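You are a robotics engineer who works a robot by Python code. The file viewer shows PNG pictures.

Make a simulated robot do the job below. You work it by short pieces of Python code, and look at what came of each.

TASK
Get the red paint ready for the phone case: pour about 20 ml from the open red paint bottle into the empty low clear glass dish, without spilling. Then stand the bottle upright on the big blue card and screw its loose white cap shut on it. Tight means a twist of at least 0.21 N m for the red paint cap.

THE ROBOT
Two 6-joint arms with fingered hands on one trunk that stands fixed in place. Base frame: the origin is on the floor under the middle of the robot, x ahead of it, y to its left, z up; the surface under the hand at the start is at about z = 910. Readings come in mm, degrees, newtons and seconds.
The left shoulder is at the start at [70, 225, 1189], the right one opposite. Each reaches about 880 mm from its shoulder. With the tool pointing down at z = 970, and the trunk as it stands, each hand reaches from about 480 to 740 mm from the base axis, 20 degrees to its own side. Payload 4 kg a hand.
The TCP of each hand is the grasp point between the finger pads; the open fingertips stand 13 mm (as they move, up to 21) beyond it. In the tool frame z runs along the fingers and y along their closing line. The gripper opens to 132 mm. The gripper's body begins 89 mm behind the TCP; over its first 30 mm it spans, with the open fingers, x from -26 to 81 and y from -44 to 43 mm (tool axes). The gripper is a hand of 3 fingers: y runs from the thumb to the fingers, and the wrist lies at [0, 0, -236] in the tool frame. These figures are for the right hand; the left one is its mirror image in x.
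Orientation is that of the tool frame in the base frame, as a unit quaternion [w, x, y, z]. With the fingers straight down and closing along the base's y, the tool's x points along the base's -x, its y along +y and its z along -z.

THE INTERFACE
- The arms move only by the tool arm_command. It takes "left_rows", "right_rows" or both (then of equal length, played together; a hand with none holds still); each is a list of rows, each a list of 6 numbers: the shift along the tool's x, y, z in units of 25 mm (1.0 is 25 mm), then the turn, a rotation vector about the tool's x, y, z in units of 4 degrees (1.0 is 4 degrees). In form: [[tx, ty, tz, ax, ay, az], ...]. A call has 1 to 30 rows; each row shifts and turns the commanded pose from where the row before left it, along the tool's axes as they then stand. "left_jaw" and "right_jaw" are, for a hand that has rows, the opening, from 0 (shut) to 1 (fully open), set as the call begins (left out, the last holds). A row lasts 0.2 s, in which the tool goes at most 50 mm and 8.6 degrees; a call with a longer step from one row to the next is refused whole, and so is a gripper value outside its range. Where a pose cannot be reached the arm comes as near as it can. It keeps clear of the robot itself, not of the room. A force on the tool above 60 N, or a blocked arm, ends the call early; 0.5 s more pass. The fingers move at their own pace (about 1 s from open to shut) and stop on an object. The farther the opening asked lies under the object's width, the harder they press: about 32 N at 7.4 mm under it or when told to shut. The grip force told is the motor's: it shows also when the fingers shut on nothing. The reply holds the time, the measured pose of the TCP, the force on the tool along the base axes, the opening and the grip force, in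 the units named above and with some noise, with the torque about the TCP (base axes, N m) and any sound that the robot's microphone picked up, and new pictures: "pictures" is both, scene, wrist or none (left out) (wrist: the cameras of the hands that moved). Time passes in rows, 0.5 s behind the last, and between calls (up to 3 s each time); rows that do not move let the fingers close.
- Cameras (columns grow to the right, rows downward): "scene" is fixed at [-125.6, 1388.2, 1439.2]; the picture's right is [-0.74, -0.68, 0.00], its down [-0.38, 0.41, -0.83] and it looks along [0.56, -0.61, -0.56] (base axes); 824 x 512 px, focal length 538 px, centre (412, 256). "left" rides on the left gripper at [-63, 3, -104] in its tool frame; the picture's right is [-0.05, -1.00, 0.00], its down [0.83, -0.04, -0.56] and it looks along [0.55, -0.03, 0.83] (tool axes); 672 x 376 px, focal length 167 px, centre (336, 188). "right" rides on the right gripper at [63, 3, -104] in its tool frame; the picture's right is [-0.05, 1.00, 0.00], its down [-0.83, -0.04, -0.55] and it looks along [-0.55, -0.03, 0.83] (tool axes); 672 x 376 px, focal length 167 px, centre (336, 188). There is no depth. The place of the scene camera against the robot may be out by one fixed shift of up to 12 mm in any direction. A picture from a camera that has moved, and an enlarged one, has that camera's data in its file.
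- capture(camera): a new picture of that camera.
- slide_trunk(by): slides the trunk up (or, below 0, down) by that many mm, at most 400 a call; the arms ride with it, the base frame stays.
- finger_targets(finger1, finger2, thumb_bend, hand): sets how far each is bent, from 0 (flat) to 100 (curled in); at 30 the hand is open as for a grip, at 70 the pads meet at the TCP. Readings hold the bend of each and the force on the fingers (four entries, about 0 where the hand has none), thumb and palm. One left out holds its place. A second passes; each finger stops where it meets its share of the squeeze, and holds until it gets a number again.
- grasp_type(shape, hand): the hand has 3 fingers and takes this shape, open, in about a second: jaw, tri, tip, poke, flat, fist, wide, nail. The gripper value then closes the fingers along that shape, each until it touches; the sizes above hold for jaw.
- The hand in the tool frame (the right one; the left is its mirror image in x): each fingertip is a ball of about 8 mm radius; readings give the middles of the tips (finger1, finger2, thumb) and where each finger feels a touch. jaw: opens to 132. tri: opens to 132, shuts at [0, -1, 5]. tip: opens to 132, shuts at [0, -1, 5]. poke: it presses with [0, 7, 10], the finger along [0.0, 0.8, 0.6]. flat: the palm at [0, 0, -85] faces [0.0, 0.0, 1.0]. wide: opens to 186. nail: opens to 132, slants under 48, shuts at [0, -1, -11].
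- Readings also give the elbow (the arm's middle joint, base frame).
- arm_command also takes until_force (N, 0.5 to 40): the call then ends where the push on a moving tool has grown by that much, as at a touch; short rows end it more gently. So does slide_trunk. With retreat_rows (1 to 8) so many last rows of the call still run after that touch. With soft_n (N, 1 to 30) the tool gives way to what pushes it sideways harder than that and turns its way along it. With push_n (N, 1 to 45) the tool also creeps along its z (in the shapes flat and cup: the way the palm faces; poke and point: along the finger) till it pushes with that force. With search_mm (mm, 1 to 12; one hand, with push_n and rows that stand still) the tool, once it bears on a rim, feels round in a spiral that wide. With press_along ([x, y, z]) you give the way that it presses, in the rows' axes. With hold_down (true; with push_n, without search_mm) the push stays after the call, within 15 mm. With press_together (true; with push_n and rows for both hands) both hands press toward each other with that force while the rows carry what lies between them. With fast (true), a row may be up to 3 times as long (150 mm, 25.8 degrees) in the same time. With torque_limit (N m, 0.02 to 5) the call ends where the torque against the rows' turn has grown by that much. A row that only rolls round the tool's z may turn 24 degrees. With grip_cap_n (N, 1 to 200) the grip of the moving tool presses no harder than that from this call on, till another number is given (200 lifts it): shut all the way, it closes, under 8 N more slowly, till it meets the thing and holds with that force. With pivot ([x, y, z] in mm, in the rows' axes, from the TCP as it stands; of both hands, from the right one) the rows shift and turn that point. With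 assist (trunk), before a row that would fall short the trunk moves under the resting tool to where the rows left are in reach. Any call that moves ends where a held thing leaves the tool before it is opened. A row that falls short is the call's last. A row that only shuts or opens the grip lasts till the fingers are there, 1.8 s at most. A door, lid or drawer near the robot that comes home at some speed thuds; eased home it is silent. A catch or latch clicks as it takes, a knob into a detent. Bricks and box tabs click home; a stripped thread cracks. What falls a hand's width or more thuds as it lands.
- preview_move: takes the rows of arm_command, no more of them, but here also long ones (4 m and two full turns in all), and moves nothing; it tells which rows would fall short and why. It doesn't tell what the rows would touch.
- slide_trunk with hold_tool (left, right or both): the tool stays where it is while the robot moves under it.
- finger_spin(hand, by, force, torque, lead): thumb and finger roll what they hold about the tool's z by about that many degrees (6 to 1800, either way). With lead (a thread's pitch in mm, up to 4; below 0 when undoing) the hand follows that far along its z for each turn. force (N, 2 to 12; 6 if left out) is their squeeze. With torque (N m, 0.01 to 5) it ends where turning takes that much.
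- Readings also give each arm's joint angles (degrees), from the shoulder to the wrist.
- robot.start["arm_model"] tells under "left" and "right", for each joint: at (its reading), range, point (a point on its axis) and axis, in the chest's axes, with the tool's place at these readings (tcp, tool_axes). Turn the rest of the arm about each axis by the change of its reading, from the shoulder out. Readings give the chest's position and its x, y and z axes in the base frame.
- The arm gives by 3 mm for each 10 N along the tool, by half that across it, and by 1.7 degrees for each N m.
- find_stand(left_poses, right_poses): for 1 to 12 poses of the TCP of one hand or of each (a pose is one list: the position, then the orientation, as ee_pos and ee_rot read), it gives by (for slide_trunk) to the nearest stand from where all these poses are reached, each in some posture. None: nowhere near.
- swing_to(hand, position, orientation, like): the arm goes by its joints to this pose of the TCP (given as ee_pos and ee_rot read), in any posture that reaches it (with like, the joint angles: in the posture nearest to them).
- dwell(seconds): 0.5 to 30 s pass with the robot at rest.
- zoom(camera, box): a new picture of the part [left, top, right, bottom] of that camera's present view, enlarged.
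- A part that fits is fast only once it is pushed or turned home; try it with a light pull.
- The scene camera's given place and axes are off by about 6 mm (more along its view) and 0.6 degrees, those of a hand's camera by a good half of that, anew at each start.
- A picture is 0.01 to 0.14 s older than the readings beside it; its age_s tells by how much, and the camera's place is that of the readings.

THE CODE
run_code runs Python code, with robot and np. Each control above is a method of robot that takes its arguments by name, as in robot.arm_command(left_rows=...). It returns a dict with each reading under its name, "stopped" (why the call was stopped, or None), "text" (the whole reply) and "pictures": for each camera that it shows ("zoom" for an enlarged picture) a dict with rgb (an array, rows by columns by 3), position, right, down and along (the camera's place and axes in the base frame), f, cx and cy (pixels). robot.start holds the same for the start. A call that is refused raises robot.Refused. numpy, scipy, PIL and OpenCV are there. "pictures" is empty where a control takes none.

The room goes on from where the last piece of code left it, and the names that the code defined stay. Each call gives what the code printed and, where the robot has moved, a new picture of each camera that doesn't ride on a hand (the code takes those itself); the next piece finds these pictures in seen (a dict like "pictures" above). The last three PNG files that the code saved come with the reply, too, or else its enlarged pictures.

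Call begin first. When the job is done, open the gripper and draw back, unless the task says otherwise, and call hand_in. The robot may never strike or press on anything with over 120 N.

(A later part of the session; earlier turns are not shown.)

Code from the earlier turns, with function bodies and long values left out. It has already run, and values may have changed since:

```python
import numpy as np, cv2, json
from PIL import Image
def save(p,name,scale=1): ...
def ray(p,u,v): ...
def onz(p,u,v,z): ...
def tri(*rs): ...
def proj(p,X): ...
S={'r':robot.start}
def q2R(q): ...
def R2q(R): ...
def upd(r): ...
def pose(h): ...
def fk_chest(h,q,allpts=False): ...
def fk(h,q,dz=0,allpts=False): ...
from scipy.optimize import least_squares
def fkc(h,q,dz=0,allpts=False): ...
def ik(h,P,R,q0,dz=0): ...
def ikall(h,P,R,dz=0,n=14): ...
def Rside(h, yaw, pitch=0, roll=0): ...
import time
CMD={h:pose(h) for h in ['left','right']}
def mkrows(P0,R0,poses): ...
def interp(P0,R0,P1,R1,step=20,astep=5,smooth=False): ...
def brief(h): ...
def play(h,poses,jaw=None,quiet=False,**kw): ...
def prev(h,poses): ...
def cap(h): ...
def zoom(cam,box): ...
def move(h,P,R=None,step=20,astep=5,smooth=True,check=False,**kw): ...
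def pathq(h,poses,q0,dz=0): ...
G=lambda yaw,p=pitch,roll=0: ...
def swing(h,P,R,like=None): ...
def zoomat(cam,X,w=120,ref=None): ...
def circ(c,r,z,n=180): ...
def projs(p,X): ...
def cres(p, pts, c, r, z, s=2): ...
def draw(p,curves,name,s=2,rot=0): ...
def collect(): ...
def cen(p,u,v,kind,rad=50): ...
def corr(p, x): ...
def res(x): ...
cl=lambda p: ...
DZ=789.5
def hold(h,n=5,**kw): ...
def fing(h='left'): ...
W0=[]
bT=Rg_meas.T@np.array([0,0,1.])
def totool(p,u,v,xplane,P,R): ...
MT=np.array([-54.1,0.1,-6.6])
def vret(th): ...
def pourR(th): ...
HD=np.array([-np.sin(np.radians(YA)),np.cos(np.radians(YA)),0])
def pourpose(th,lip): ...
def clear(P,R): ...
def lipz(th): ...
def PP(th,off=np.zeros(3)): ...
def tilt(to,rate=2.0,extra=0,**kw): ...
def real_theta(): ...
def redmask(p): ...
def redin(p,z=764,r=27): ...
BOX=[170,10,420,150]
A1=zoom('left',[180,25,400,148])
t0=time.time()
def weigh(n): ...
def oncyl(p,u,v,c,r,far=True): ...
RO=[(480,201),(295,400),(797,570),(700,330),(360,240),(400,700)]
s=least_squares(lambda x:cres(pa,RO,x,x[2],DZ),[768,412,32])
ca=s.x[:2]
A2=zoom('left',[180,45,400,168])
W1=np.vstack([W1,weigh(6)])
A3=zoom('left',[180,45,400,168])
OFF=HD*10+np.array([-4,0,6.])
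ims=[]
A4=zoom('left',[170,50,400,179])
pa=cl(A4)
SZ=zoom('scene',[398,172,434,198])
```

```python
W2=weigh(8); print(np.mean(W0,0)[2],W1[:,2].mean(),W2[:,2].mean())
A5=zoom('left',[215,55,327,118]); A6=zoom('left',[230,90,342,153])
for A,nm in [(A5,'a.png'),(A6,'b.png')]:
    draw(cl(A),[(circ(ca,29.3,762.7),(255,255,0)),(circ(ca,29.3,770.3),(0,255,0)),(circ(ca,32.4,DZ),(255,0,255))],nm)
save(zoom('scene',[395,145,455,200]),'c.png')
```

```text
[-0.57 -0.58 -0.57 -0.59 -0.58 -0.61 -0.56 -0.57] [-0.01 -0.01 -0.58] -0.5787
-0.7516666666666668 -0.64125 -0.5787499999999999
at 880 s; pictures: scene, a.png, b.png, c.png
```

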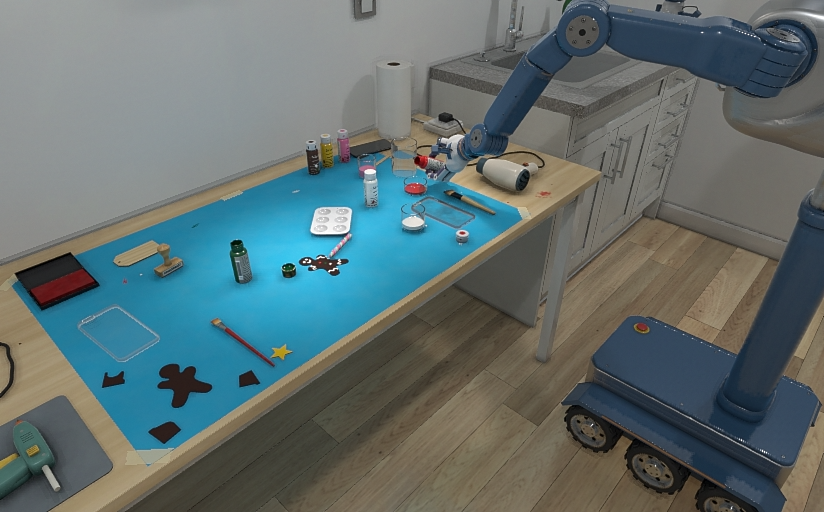

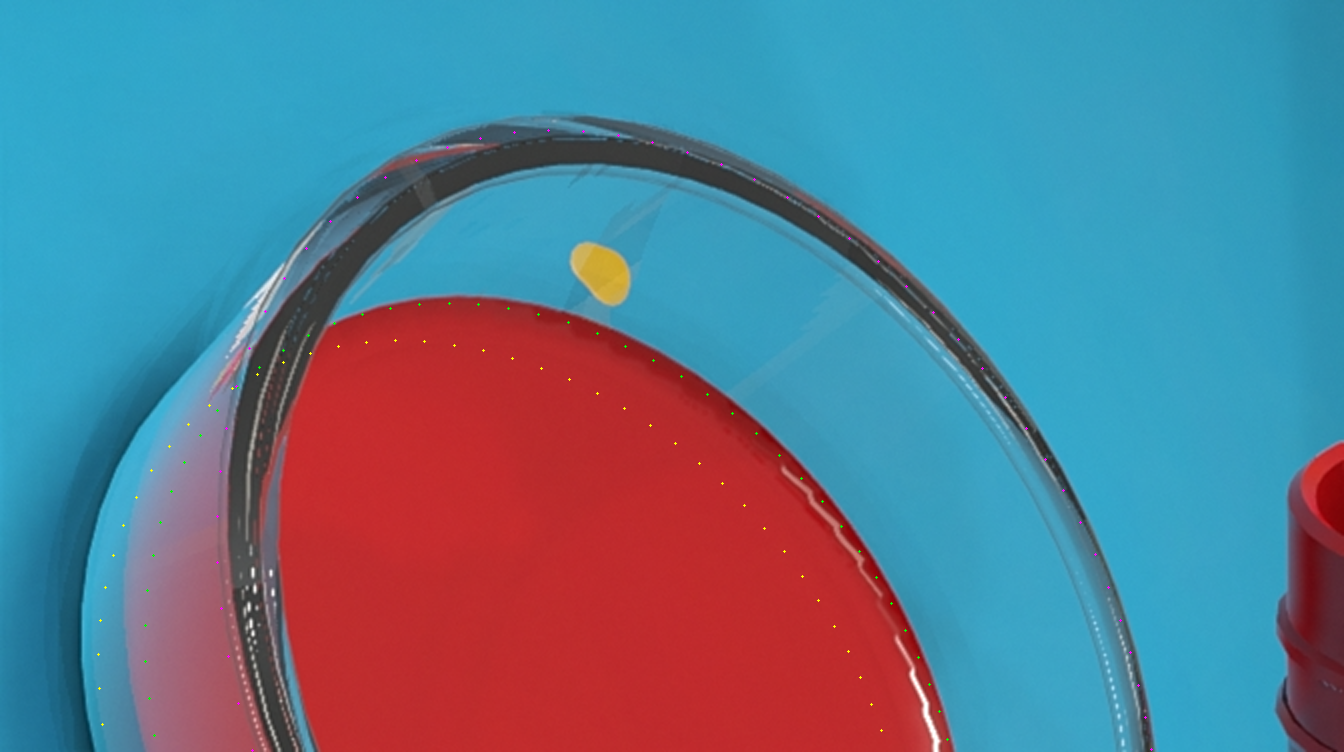

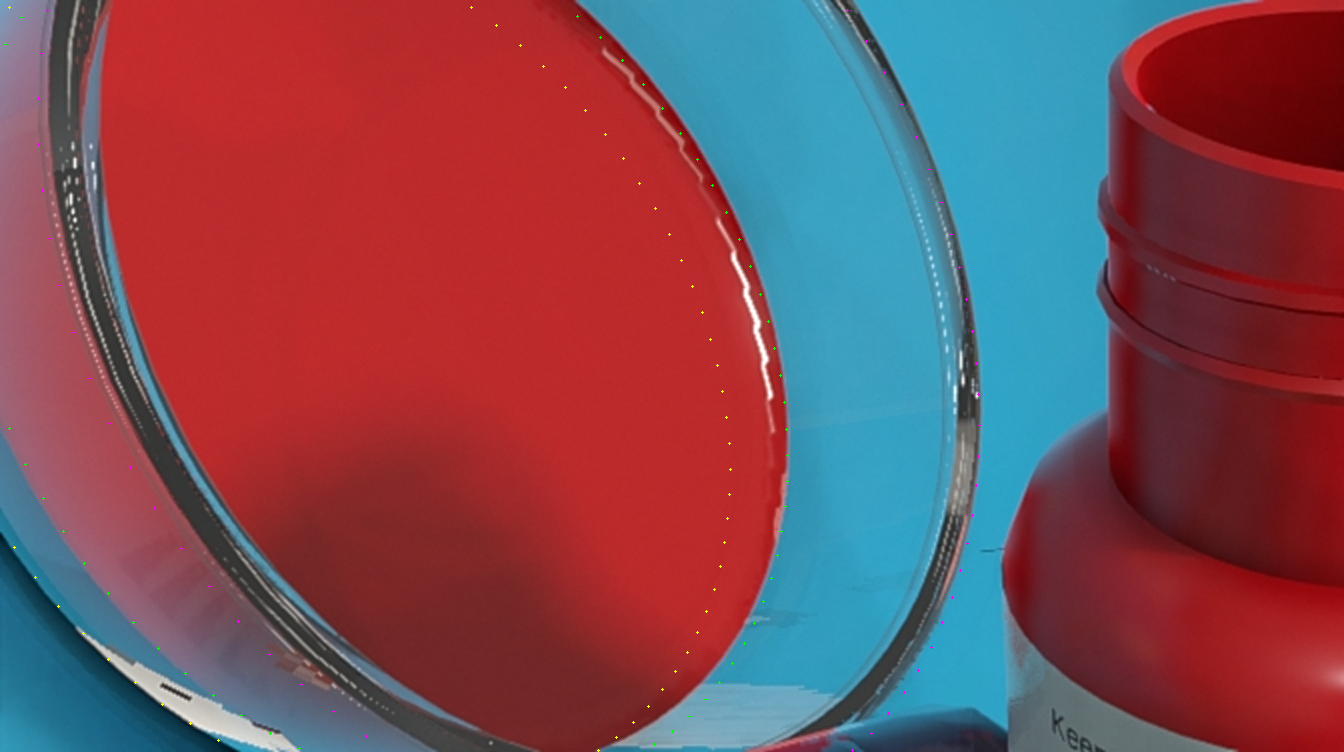

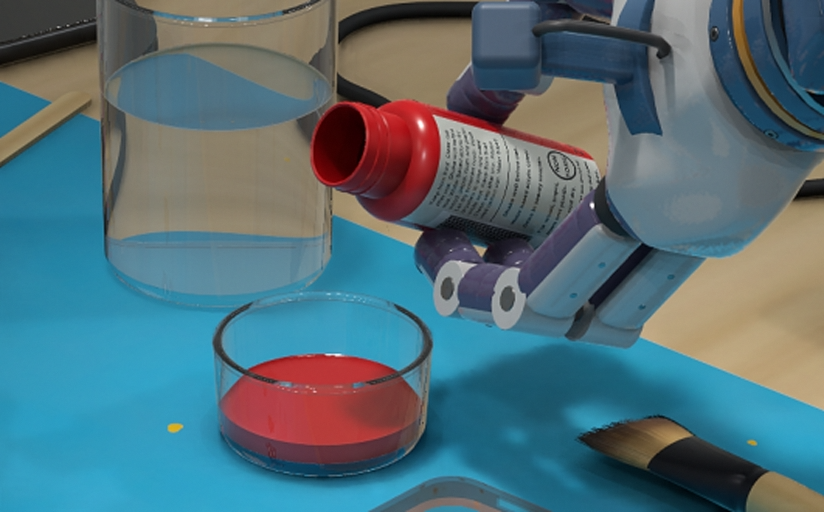

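```python
def edge_level(p):
    # far contact line of the paint, on the inner wall
    pc=cl(p); m=redmask(p); cam=pc['position']; f=ca-cam[:2]; a0=np.arctan2(f[1],f[0]); out=[]
    for a in a0+np.radians(np.linspace(-40,40,9)):
        zs=np.arange(764,782,0.05); X=np.c_[np.full(len(zs),ca[0]+29.3*np.cos(a)),np.full(len(zs),ca[1]+29.3*np.sin(a)),zs]
        uv=np.floor(projs(pc,X)).astype(int); ok=(uv[:,0]>=0)&(uv[:,0]<m.shape[1])&(uv[:,1]>=0)&(uv[:,1]<m.shape[0])
        v=m[uv[ok,1],uv[ok,0]]; out.append(zs[ok][v].max() if v.any() else np.nan)
    return np.array(out)
B0=zoom('left',[170,50,400,179]); print(edge_level(B0))
SZ0=zoom('scene',[398,172,434,198])
print([np.round(clear(*PP(t,OFF))[:2],1) for t in (84,)])
r=tilt(84,2.0,extra=0,quiet=True); print(S['r']['time_s'],real_theta())
ims=[]
for i in range(2):
    d=upd(robot.dwell(seconds=1.4)); print(d['time_s'])
    p=zoom('left',BOX); ims.append(p['rgb'].astype(np.uint8)); 
r=tilt(64,2.0,extra=0,quiet=True); print(S['r']['time_s'],real_theta())
Image.fromarray(np.hstack(ims[:2])).save('a.png')
d=upd(robot.dwell(seconds=20))
B1=zoom('left',[170,50,400,179]); print(edge_level(B1))
draw(cl(B1),[(circ(ca,29.3,762.7),(255,255,0)),(circ(ca,29.3,770.3),(0,255,0)),(circ(ca,32.4,DZ),(255,0,255))],'b.png')
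SZ1=zoom('scene',[398,172,434,198]); save(SZ1,'c.png')
```

```text
[769.3  769.7  770.2  770.3  770.5  770.75 770.6  771.   770.9 ]
[array([21.9, 12.9])]
882.0 (np.float64(84.20555816884254), array([766.23, 416.5 , 822.36]))
883.8
886.1
889.5 (np.float64(63.886939212543396), array([765.9 , 416.27, 841.9 ]))
[771.2  771.7  772.3  772.5  772.35 772.75 772.75 772.75 772.85]
at 910 s; pictures: scene, a.png, b.png, c.png
```

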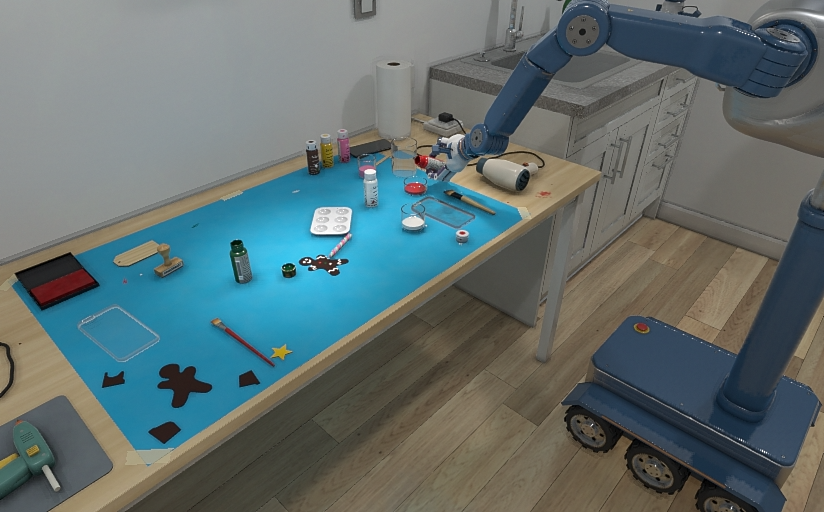

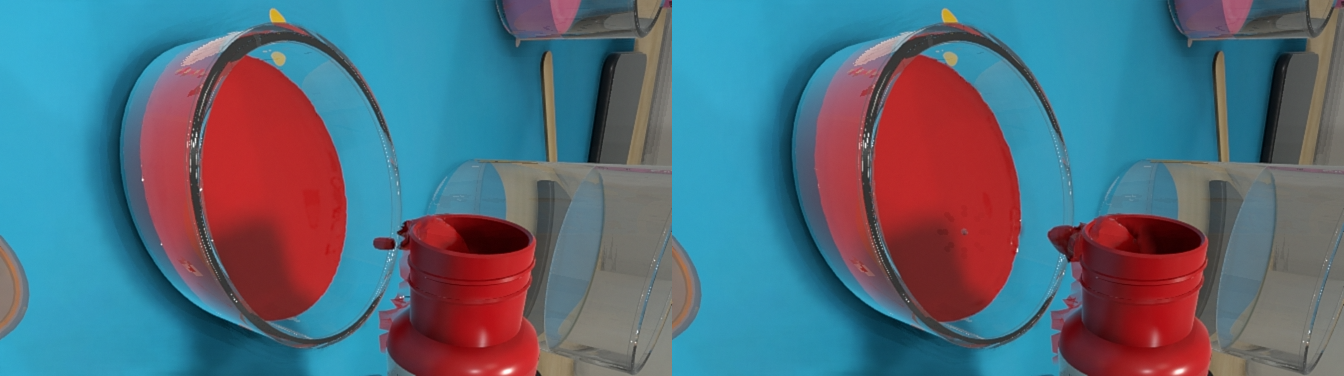

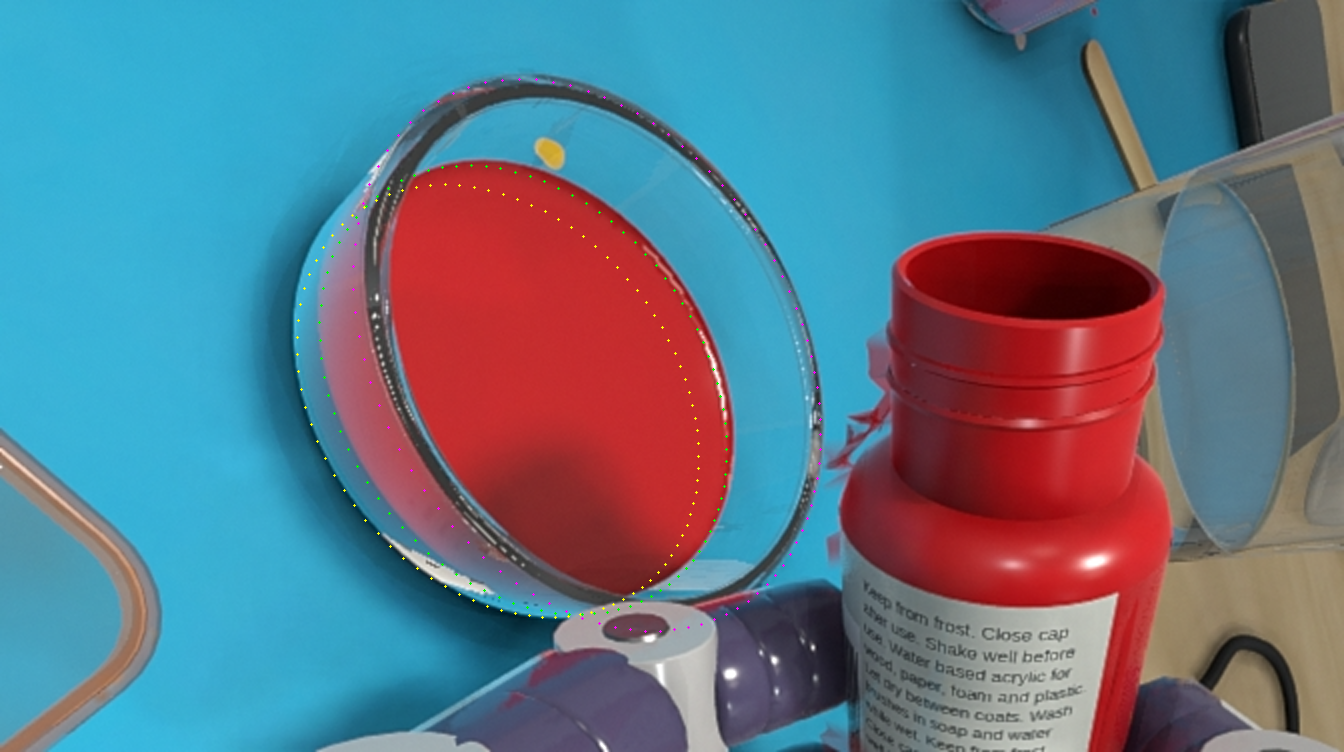

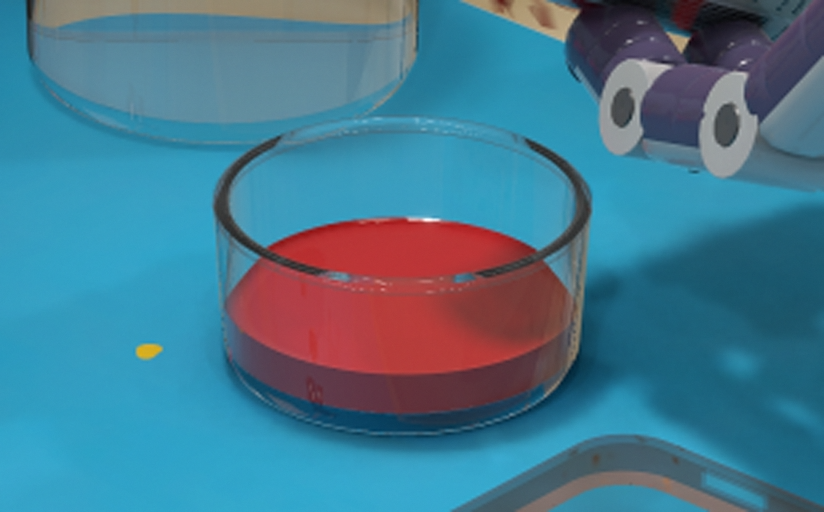

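```python
W3=weigh(8); print(np.mean(W0,0)[2],W1[:,2].mean(),W2[:,2].mean(),W3[:,2].mean())
SZ2=zoom('scene',[398,172,434,198])
for Zs in [SZ0,SZ2]:
    col=Zs['rgb'][:,385:415].astype(float).mean(1); g=np.abs(np.gradient(col[:,0]))
    pk=[i for i in range(200,445) if g[i]>2.5 and g[i]==g[i-4:i+5].max()]
    print([(i,round(float((g[i-3:i+4]*np.arange(i-3,i+4)).sum()/g[i-3:i+4].sum()),1)) for i in pk])
c=onz(SZ2,403,203,DZ); print(c,projs(SZ2,[c+[0,0,0],c+[0,0,-10]]), projs(SZ2,circ(c,32.2,DZ))[:,0].ptp() if False else np.ptp(projs(SZ2,circ(c,32.2,DZ))[:,0]))
print(edge_level(zoom('left',[170,50,400,179])))
save(zoom('scene',[385,140,475,225]),'c.png')
```

```text
[-0.59 -0.49 -0.48 -0.52 -0.54 -0.5  -0.53 -0.53] [ 0.   -0.   -0.52] -0.5225
-0.7516666666666668 -0.64125 -0.5787499999999999 -0.5225
[(223, 223.3), (232, 231.6), (276, 276.2), (296, 295.6), (381, 380.8), (413, 413.3), (431, 431.8)]
[(217, 216.7), (224, 223.4), (276, 276.2), (296, 295.6), (374, 373.8), (413, 413.3), (422, 422.5), (431, 431.8)]
[770.41 397.42 789.5 ] [[402.47 202.43]
 [402.27 255.35]] 376.85015784066445
[771.3  771.8  772.4  772.65 772.45 772.9  772.6  772.45 772.5 ]
at 1150 s; pictures: scene, c.png
```

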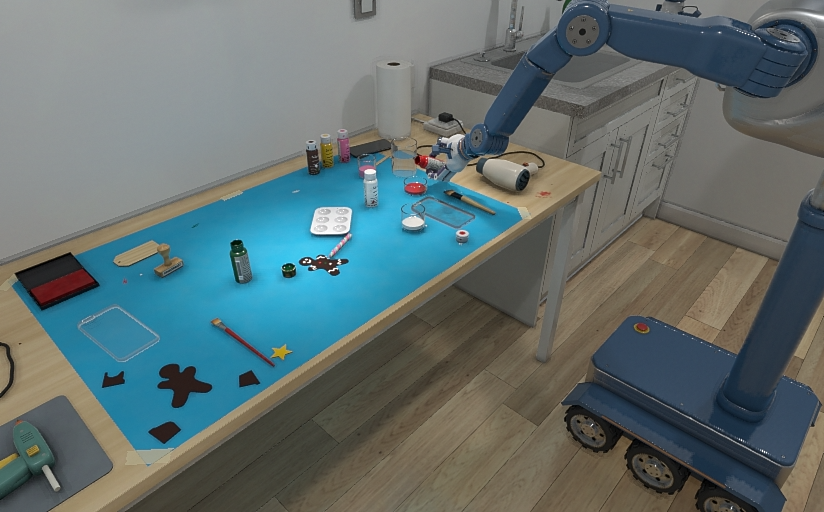

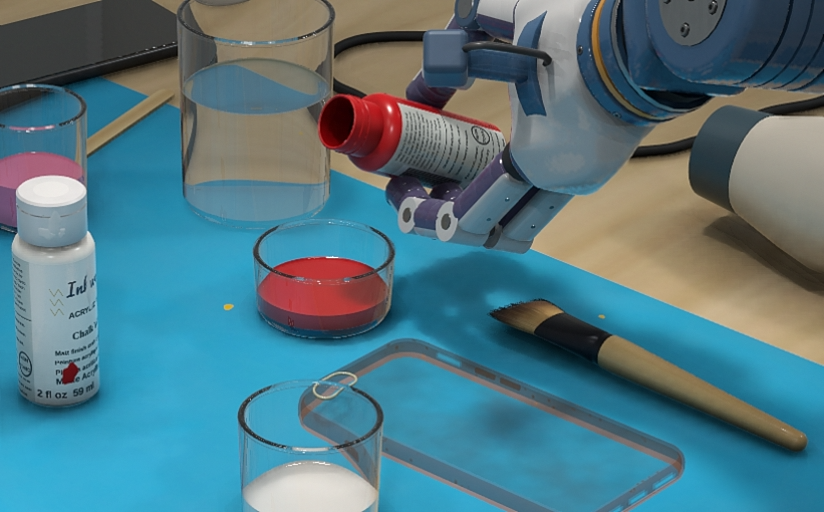

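```python
tilt(0,2.0); upd(robot.dwell(seconds=3))
BP=np.array([512.,432.])
Rp=G(-5,12)
BASE_T=MT-93*bT
def Pplace(dz): return np.r_[BP,759.3+dz]-Rp@BASE_T
print(Pplace(0))
print(pathq('left',[(Pplace(50)+[150,0,0],Rp),(Pplace(50),Rp),(Pplace(0),Rp),(Pplace(0)-45*Rp[:,2],Rp),(Pplace(0)-45*Rp[:,2]+[30,0,40],Rp)],S['r']['left_joint angles']).round(0))
move('left',Pplace(50),Rp,step=15)
L12=cap('left'); draw(cl(L12),[(circ(BP,17.5,759.3),(255,255,0))],'a.png')
```

```text
left t 1158.1 pos [757.8 406.4 852.3] cmd err [-0.4  1.3  0.6] [-0.1 -0.1  0.1] F [-0.1, -0.2, -0.9] T [0.01, 0.0, 0.03] open 28.5 14.1 q [92.5, 29.0, 0.0, 62.4, 127.3, -58.1, -67.3] chest z 1188.9 stopped None
[507.42 432.04 798.01]
[[ 102.   39.    0.   89.  135.  -67.  -88.    0.]
 [ 112.   73.    0.  111.  113.  -64. -111.    0.]
 [  93.   53.    0.  102.  124.  -83. -100.    0.]
 [  96.   64.    0.  107.  115.  -80. -106.    0.]
 [ 116.   81.    0.  112.  107.  -57. -113.    0.]]
left t 1167.0 pos [506.4 432.6 847.1] cmd err [-1.   0.6 -0.9] [-0.2 -0.6 -0.1] F [-0.4, 0.8, 0.2] T [-0.03, 0.01, 0.0] open 28.5 13.6 q [110.6, 71.7, 0.0, 110.4, 112.8, -65.5, -109.9] chest z 1188.9 stopped None
at 1167 s; pictures: scene, a.png
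```

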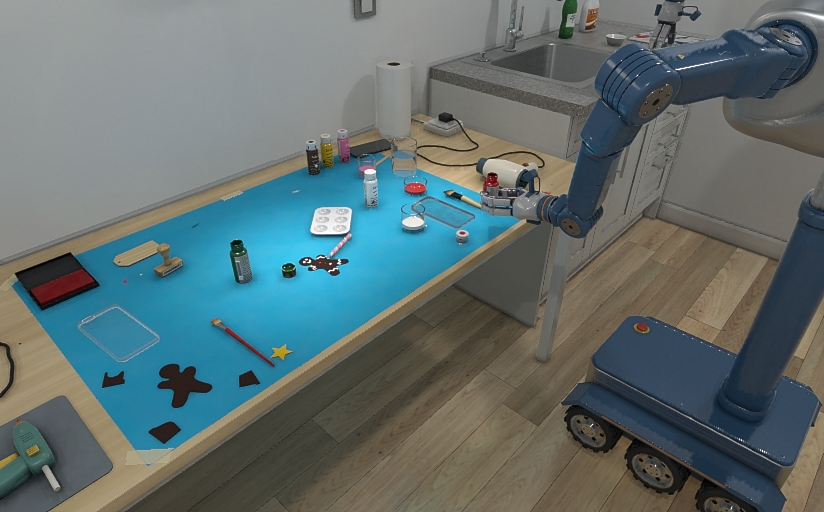

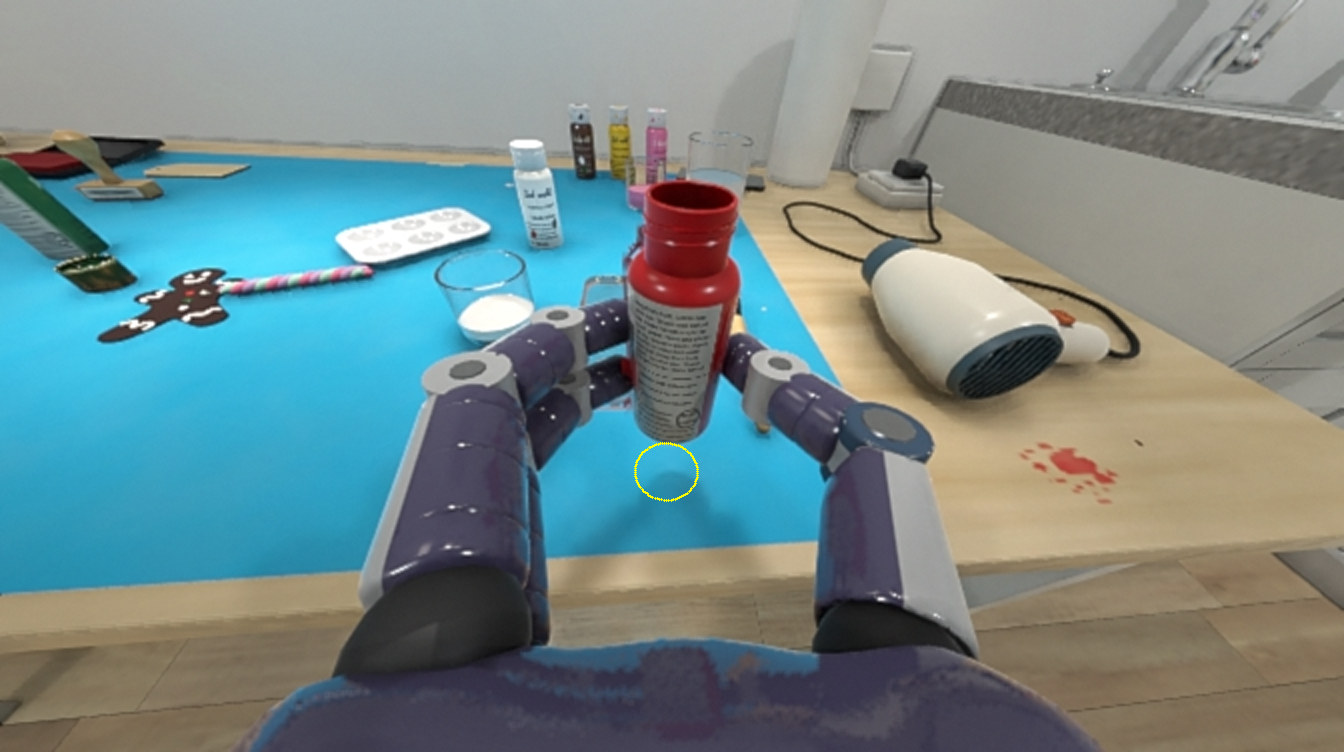

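```python
move('left',Pplace(8),Rp,step=8)
r=move('left',Pplace(-3),Rp,step=1.0,smooth=False,until_force=2.5)
print(Pplace(0)); d=upd(robot.dwell(seconds=2)); print(d['left_mean force'],d['left_ee_pos']); fing()
save(zoomat('left',np.r_[BP,790],224),'a.png',2)
save(zoom('scene',[450,170,540,245]),'b.png')
```

```text
left t 1168.9 pos [508.  432.9 806.6] cmd err [0.6 0.9 0.6] [ 0.  -0.5 -0.1] F [-0.4, -0.8, -0.2] T [0.0, 0.01, -0.02] open 28.5 13.7 q [95.0, 54.8, 0.0, 103.1, 122.4, -81.3, -101.2] chest z 1188.9 stopped None
STOPPED stopped in row 9 (left hand): the force on the tool changed by as much as was asked; the commanded pose now lies on the row's line, as far along as the tool got
left t 1171.3 pos [508.8 431.3 799. ] cmd err [0. 0. 0.] [0. 0. 0.] F [0.2, -0.4, -0.5] T [-0.02, 0.01, -0.01] open 28.5 14.1 q [92.7, 52.2, 0.0, 101.8, 124.4, -83.4, -99.9] chest z 1188.9 stopped stopped in row 9 (left hand): the force on the tool changed by as much as was asked; the commanded pose now lies on the row's line, as far along as the tool got
[507.42 432.04 798.01]
[0.02, 0.05, -0.5] [509.0, 431.4, 799.1]
{'left_bend': [62.0, 62.0, 61.0], 'left_finger forces': [6.9, 6.2, 0.0, 0.0, 13.1, 0.0], 'left_fingertips': [[-11.6, 22.2, 5.9], [12.0, 22.7, 4.4], [-0.2, -23.3, 4.3]], 'left_mean force': [0.02, 0.05, -0.5], 'left_touch': [[-10.7, 16.4, 4.3], [12.2, 17.3, 4.7], [0.0, -16.9, 4.3]]}
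at 1173 s; pictures: scene, a.png, b.png
```

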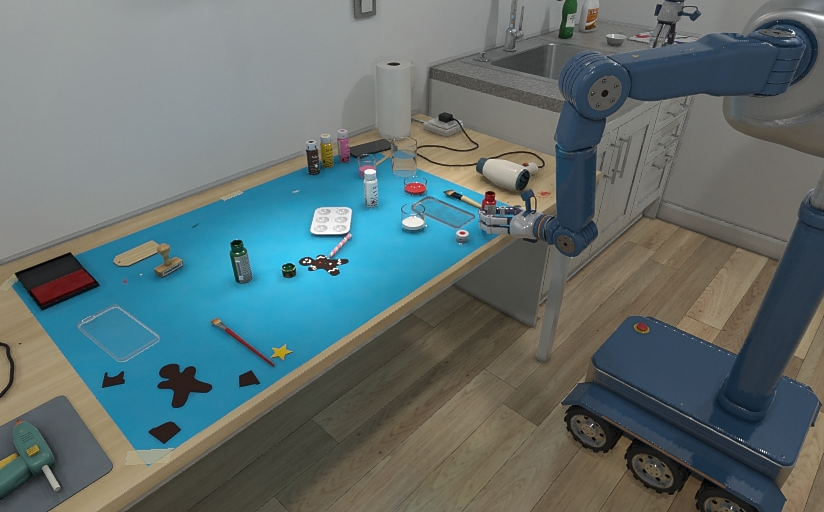

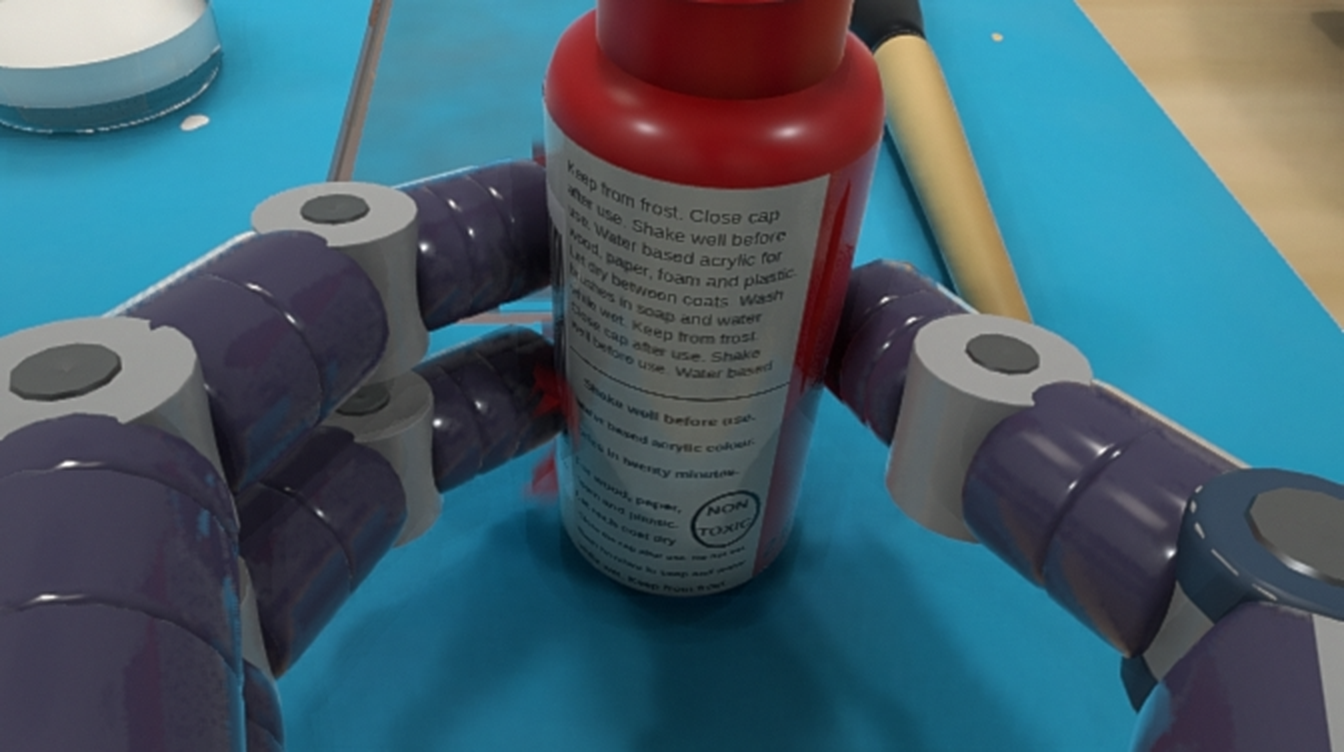

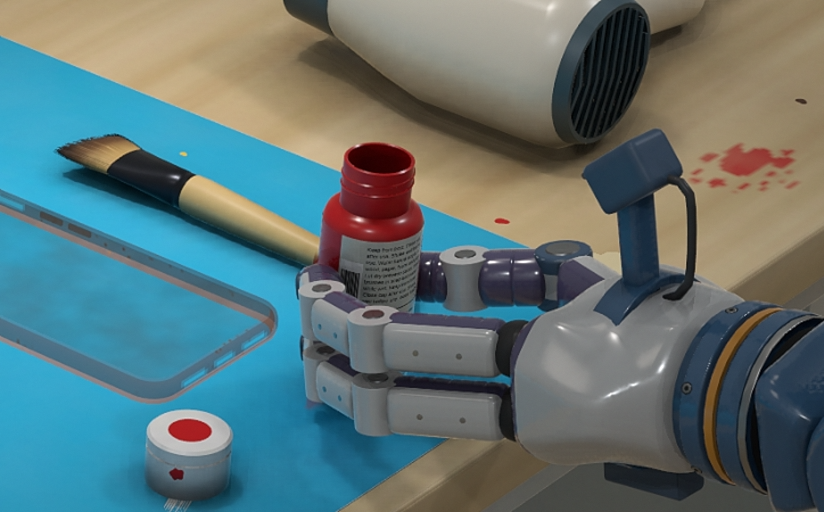

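```python
for i in range(6):
    P,R=CMD['left']
    r=play('left',[(P+[0,0,-0.4],R)]*5,quiet=True); print(r['left_ee_pos'],r['left_mean force'])
    if r['left_mean force'][2]>0.0: break
Pp,Rp_m=pose('left'); print('bottle axis', Pp+Rp_m@BASE_T, Pp+Rp_m@MT)
r=hold('left',5,jaw=0.30); r=hold('left',5,jaw=0.47); fing()
L13=cap('left'); L13z=zoomat('left',np.r_[BP,822],280,L13); save(L13z,'a.png',2)
save(zoom('scene',[450,170,540,245]),'b.png')
```

```text
[506.1, 431.7, 798.4] [0.07, -0.31, -0.41]
[506.2, 431.8, 798.0] [0.14, 0.06, -0.05]
[507.3, 431.1, 797.4] [0.48, -0.14, 1.36]
bottle axis [512.24 430.99 758.74] [511.57 430.84 851.73]
left t 1178.4 pos [507.2 431.1 797.2] cmd err [-1.6 -0.2 -0.6] [-0.   0.  -0.2] F [-0.9, -1.0, 0.2] T [0.0, 0.02, 0.01] open 38.5 0.1 q [92.4, 52.3, 0.0, 101.7, 124.2, -83.7, -99.8] chest z 1188.9 stopped None
left t 1180.0 pos [507.2 431.2 797.2] cmd err [-1.6 -0.1 -0.6] [-0.   0.  -0.2] F [0.2, 0.0, -0.3] T [0.02, 0.01, 0.02] open 61.4 0.0 q [92.4, 52.3, 0.0, 101.7, 124.2, -83.7, -99.8] chest z 1188.9 stopped None
{'left_bend': [51.0, 51.0, 52.0], 'left_finger forces': [0.0, 0.1, 0.0, 0.1, 0.0, 0.2], 'left_fingertips': [[-11.3, 39.3, 5.3], [12.4, 39.1, 4.6], [0.0, -39.5, 3.8]], 'left_mean force': [0.14, -0.09, -0.01], 'left_touch': [[-10.8, 16.4, 5.3], [12.1, 16.9, 4.8], [0.3, -16.7, 4.3]]}
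at 1180 s; pictures: scene, a.png, b.png
```

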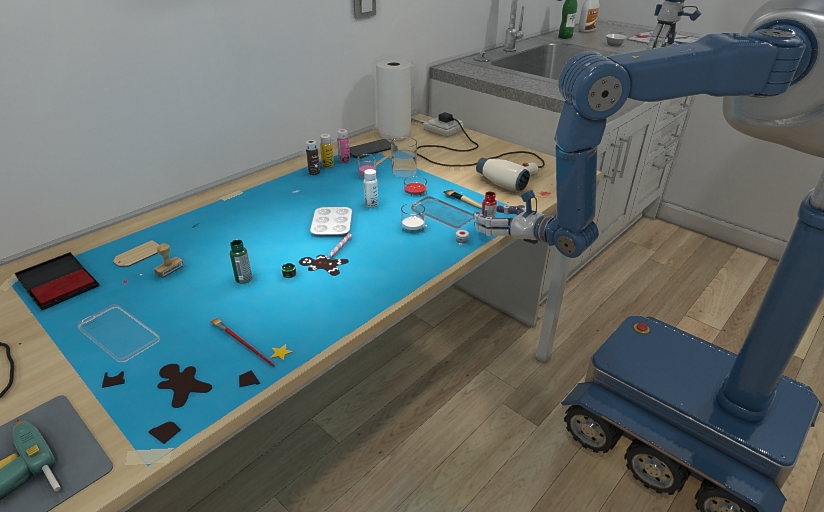

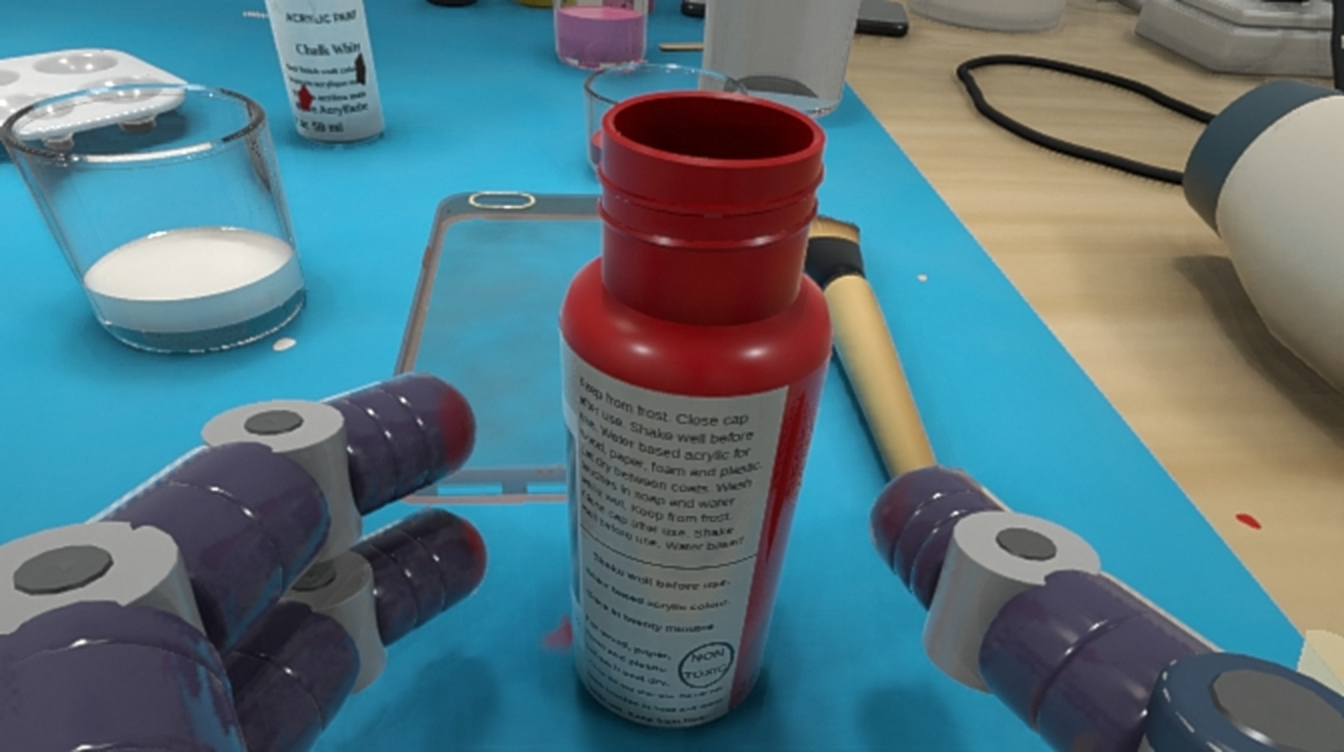

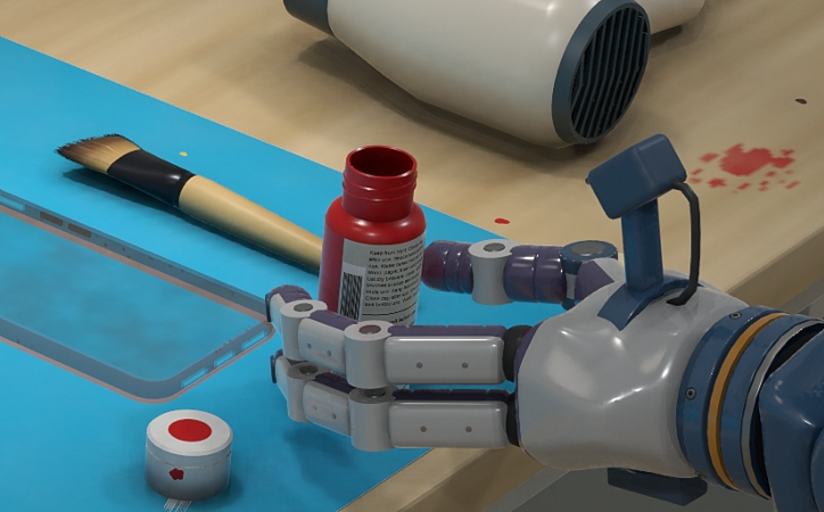

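```python
CMD['left']=pose('left'); P,R=CMD['left']
move('left',P-55*R[:,2],R,step=8)
move('left',[450,490,815],G(-5,12),step=12)
L14=cap('left'); save(L14,'a.png',2)
CP=np.array([521.,520.])
L14c=zoomat('left',np.r_[CP,770],112,L14); save(L14c,'b.png',2)
L14b=zoomat('left',np.r_[BP,840],140,L14); save(L14b,'c.png',2)
```

```text
left t 1182.5 pos [454.9 436.9 808.6] cmd err [1.4 0.8 0.5] [ 0.1 -0.   0.1] F [-0.6, -0.1, -0.9] T [-0.02, 0.0, 0.02] open 61.4 0.1 q [96.0, 66.1, 0.0, 107.8, 112.6, -80.0, -106.8] chest z 1188.9 stopped None
left t 1185.3 pos [450.8 491.  816.7] cmd err [0.8 1.  1.7] [ 0.1 -0.7  0.5] F [-0.5, 0.2, 0.0] T [-0.01, 0.01, -0.03] open 61.4 0.0 q [107.8, 84.4, 0.0, 101.9, 96.8, -62.7, -102.0] chest z 1188.9 stopped None
at 1185 s; pictures: scene, a.png, b.png, c.png
```

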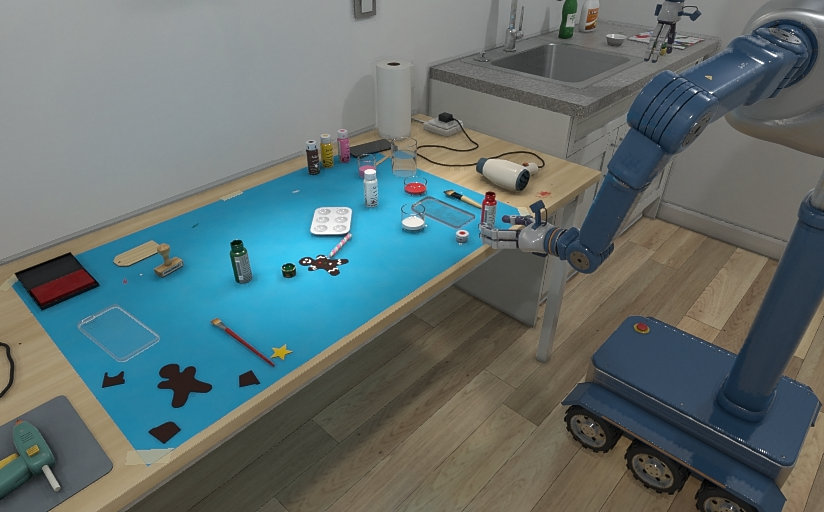

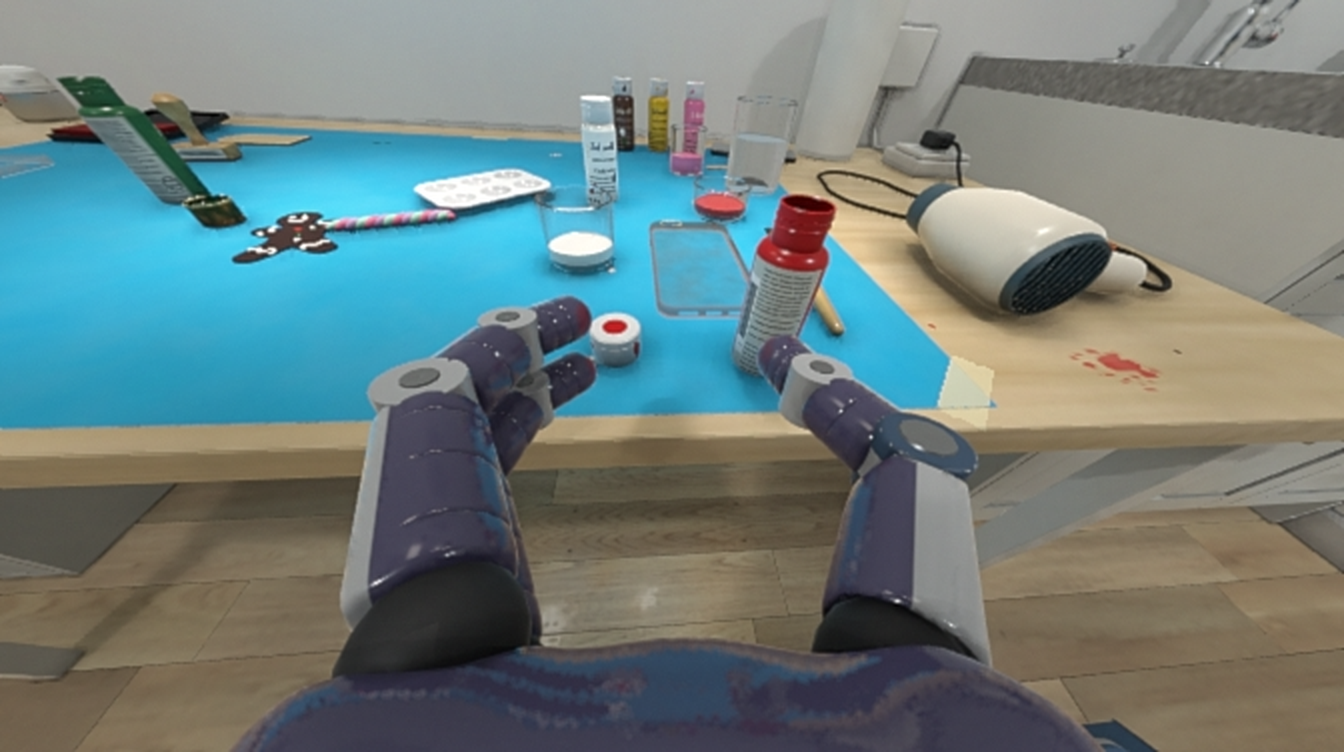

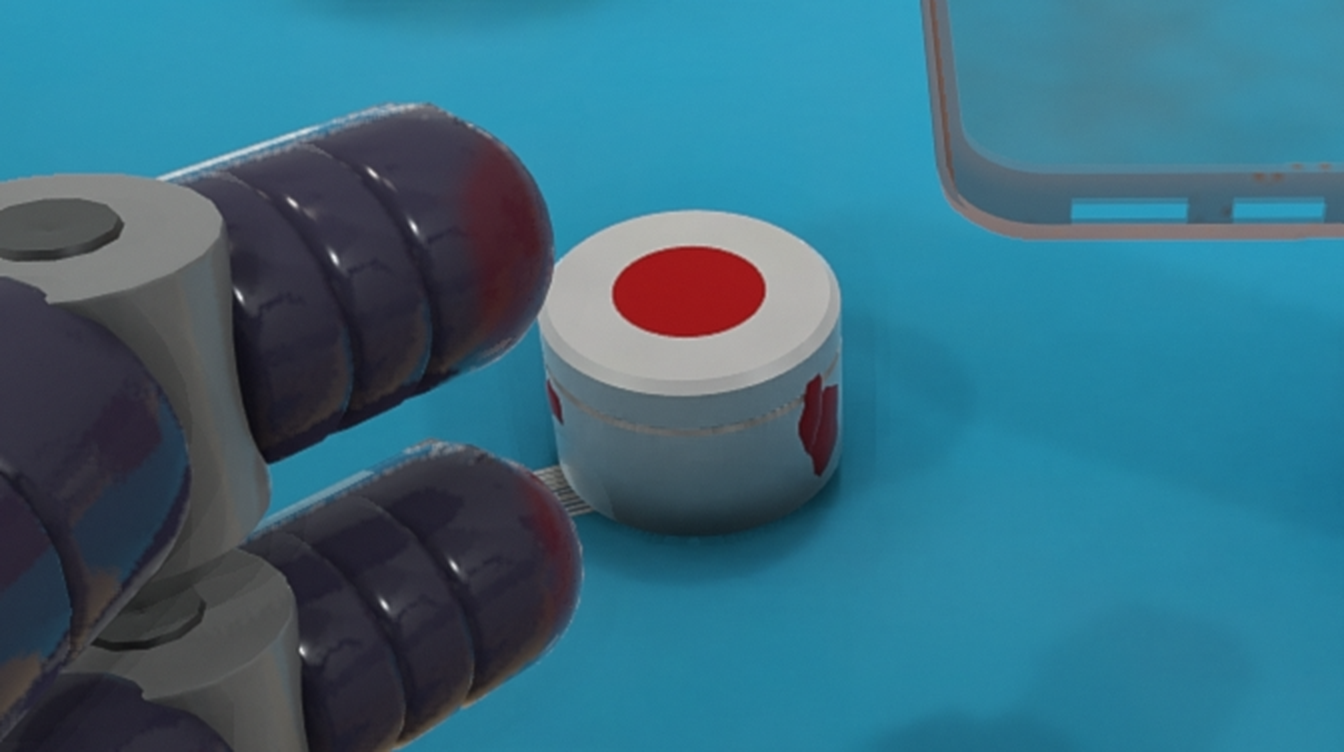

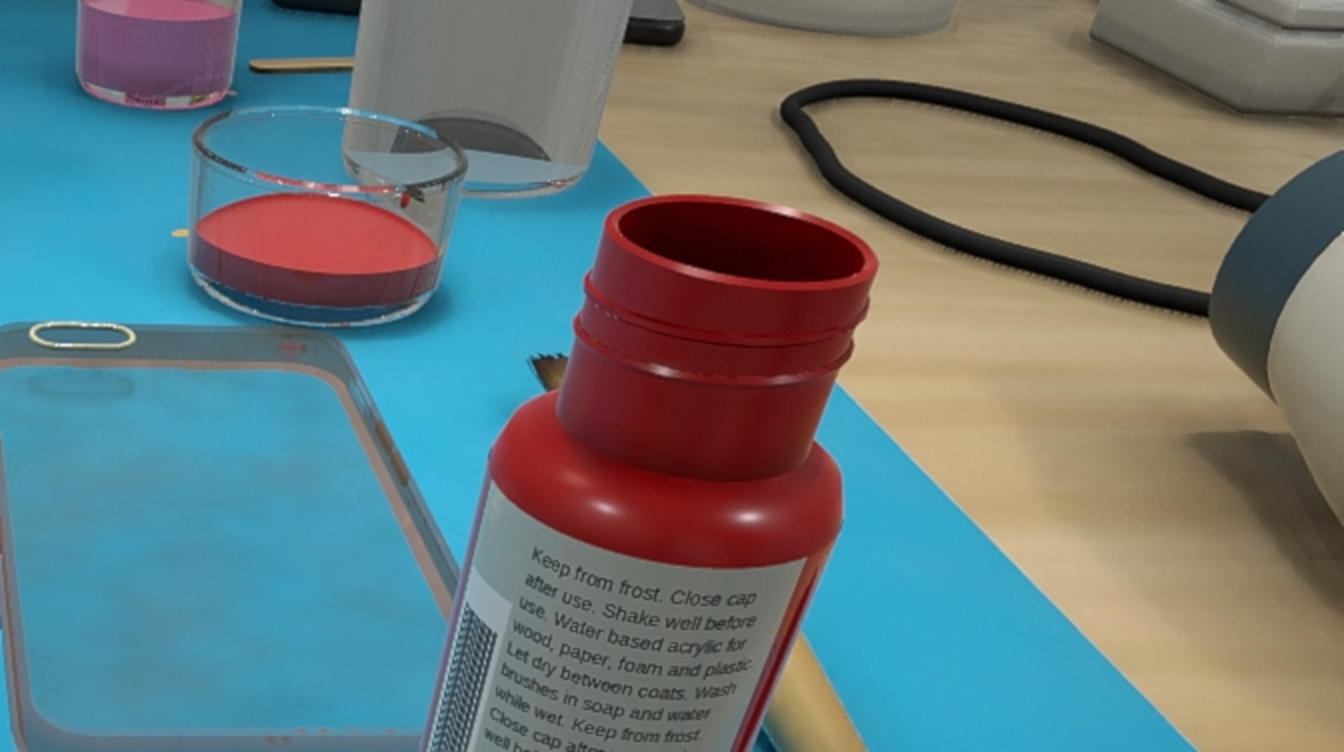

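```python
p=cl(L14c)
CO=[(540,305),(841,295),(690,396),(600,380),(790,365)]
def f(x): return np.r_[cres(p,CO,x,x[2],x[3]-1.2),cres(p,[(697,535),(620,520),(790,512)],x,x[2],759.3),onz(p,689/2,291/2,x[3])[:2]-x[:2]]
s=least_squares(f,[521,520,15,780]);print('cap',s.x,s.fun)
p=cl(L14b); s=least_squares(lambda x:cres(p,[(604,228),(879,264),(725,195),(760,287)],x,x[2],852),[512,431,12]);print('mouth',s.x,s.fun)
p=cl(L13z); s=least_squares(lambda x:cres(p,[(600,125),(826,135),(712,91),(712,165)],x,x[2],852),[512,431,12]);print('mouth',s.x,s.fun)
def Rtop(psi): # psi: yaw of the camera side about +z
    return Rside('left',psi,90)
for q0 in ([134,41,0,97,134,38,-83],[134,41,0,97,-46,-38,97]):
    print(pathq('left',[([521,520,900],Rtop(0)),([521,520,770],Rtop(0)),([512,431,900],Rtop(0)),([512,431,850],Rtop(0)),([512,431,850],Rtop(60)),([512,431,850],Rtop(0)),([512,431,850],Rtop(-60)),([487,170,900],Rtop(0))],q0).round(0))
print(pathq('left',[([450,490,815],G(-5,12)),([520,520,850],G(-5,12)),([600,520,900],G(-5,12)),([660,480,980],G(-15,20))],S['r']['left_joint angles']).round(0))
```

```text
cap [522.53 520.02  14.65 778.76] [-0.02  0.23  0.16  0.04 -0.4   0.   -0.11  0.1  -0.12  0.08]
mouth [514.92 430.41  12.6 ] [-0.13 -0.14  0.11  0.16]
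mouth [514.86 431.55  12.61] [-0.08 -0.07  0.06  0.09]
[[ 136.   48.    0.   81.  138.   51.  -98.    0.]
 [ 112.   41.    0.   72.  156.   36. -110.    0.]
 [ 139.   41.    0.   96.  135.   44.  -84.    0.]
 [ 131.   39.    0.   94.  138.   37.  -86.    0.]
 [ 131.   39.    0.   94.  138.   37.  -26.    0.]
 [ 131.   39.    0.   94.  138.   37.  -86.    0.]
 [ 131.   39.    0.   94.  138.   37. -146.    0.]
 [ 142.   -0.    0.  125.  164.    5.  -74.   73.]]
[[136.  48.   0.  81. -42. -51.  82.   0.]
 [112.  41.   0.  72. -24. -36.  70.   0.]
 [139.  41.   0.  96. -45. -44.  96.   0.]
 [131.  39.   0.  94. -42. -37.  94.   0.]
 [131.  39.   0.  94. -42. -37. 154.   0.]
 [131.  39.   0.  94. -42. -37.  94.   0.]
 [131.  39.   0.  94. -42. -37.  34.   0.]
 [140. -14.   0. 113.  24. -27.  78.   0.]]
[[ 108.   84.    0.  102.   97.  -62. -102.    0.]
 [ 120.   84.    0.   96.   95.  -49.  -95.    0.]
 [ 122.   70.    0.   93.  106.  -48.  -91.    0.]
 [ 139.   65.    0.   92.   83.  -25.  -67.    0.]]
at 1185 s; pictures: none, as the robot has not moved
```

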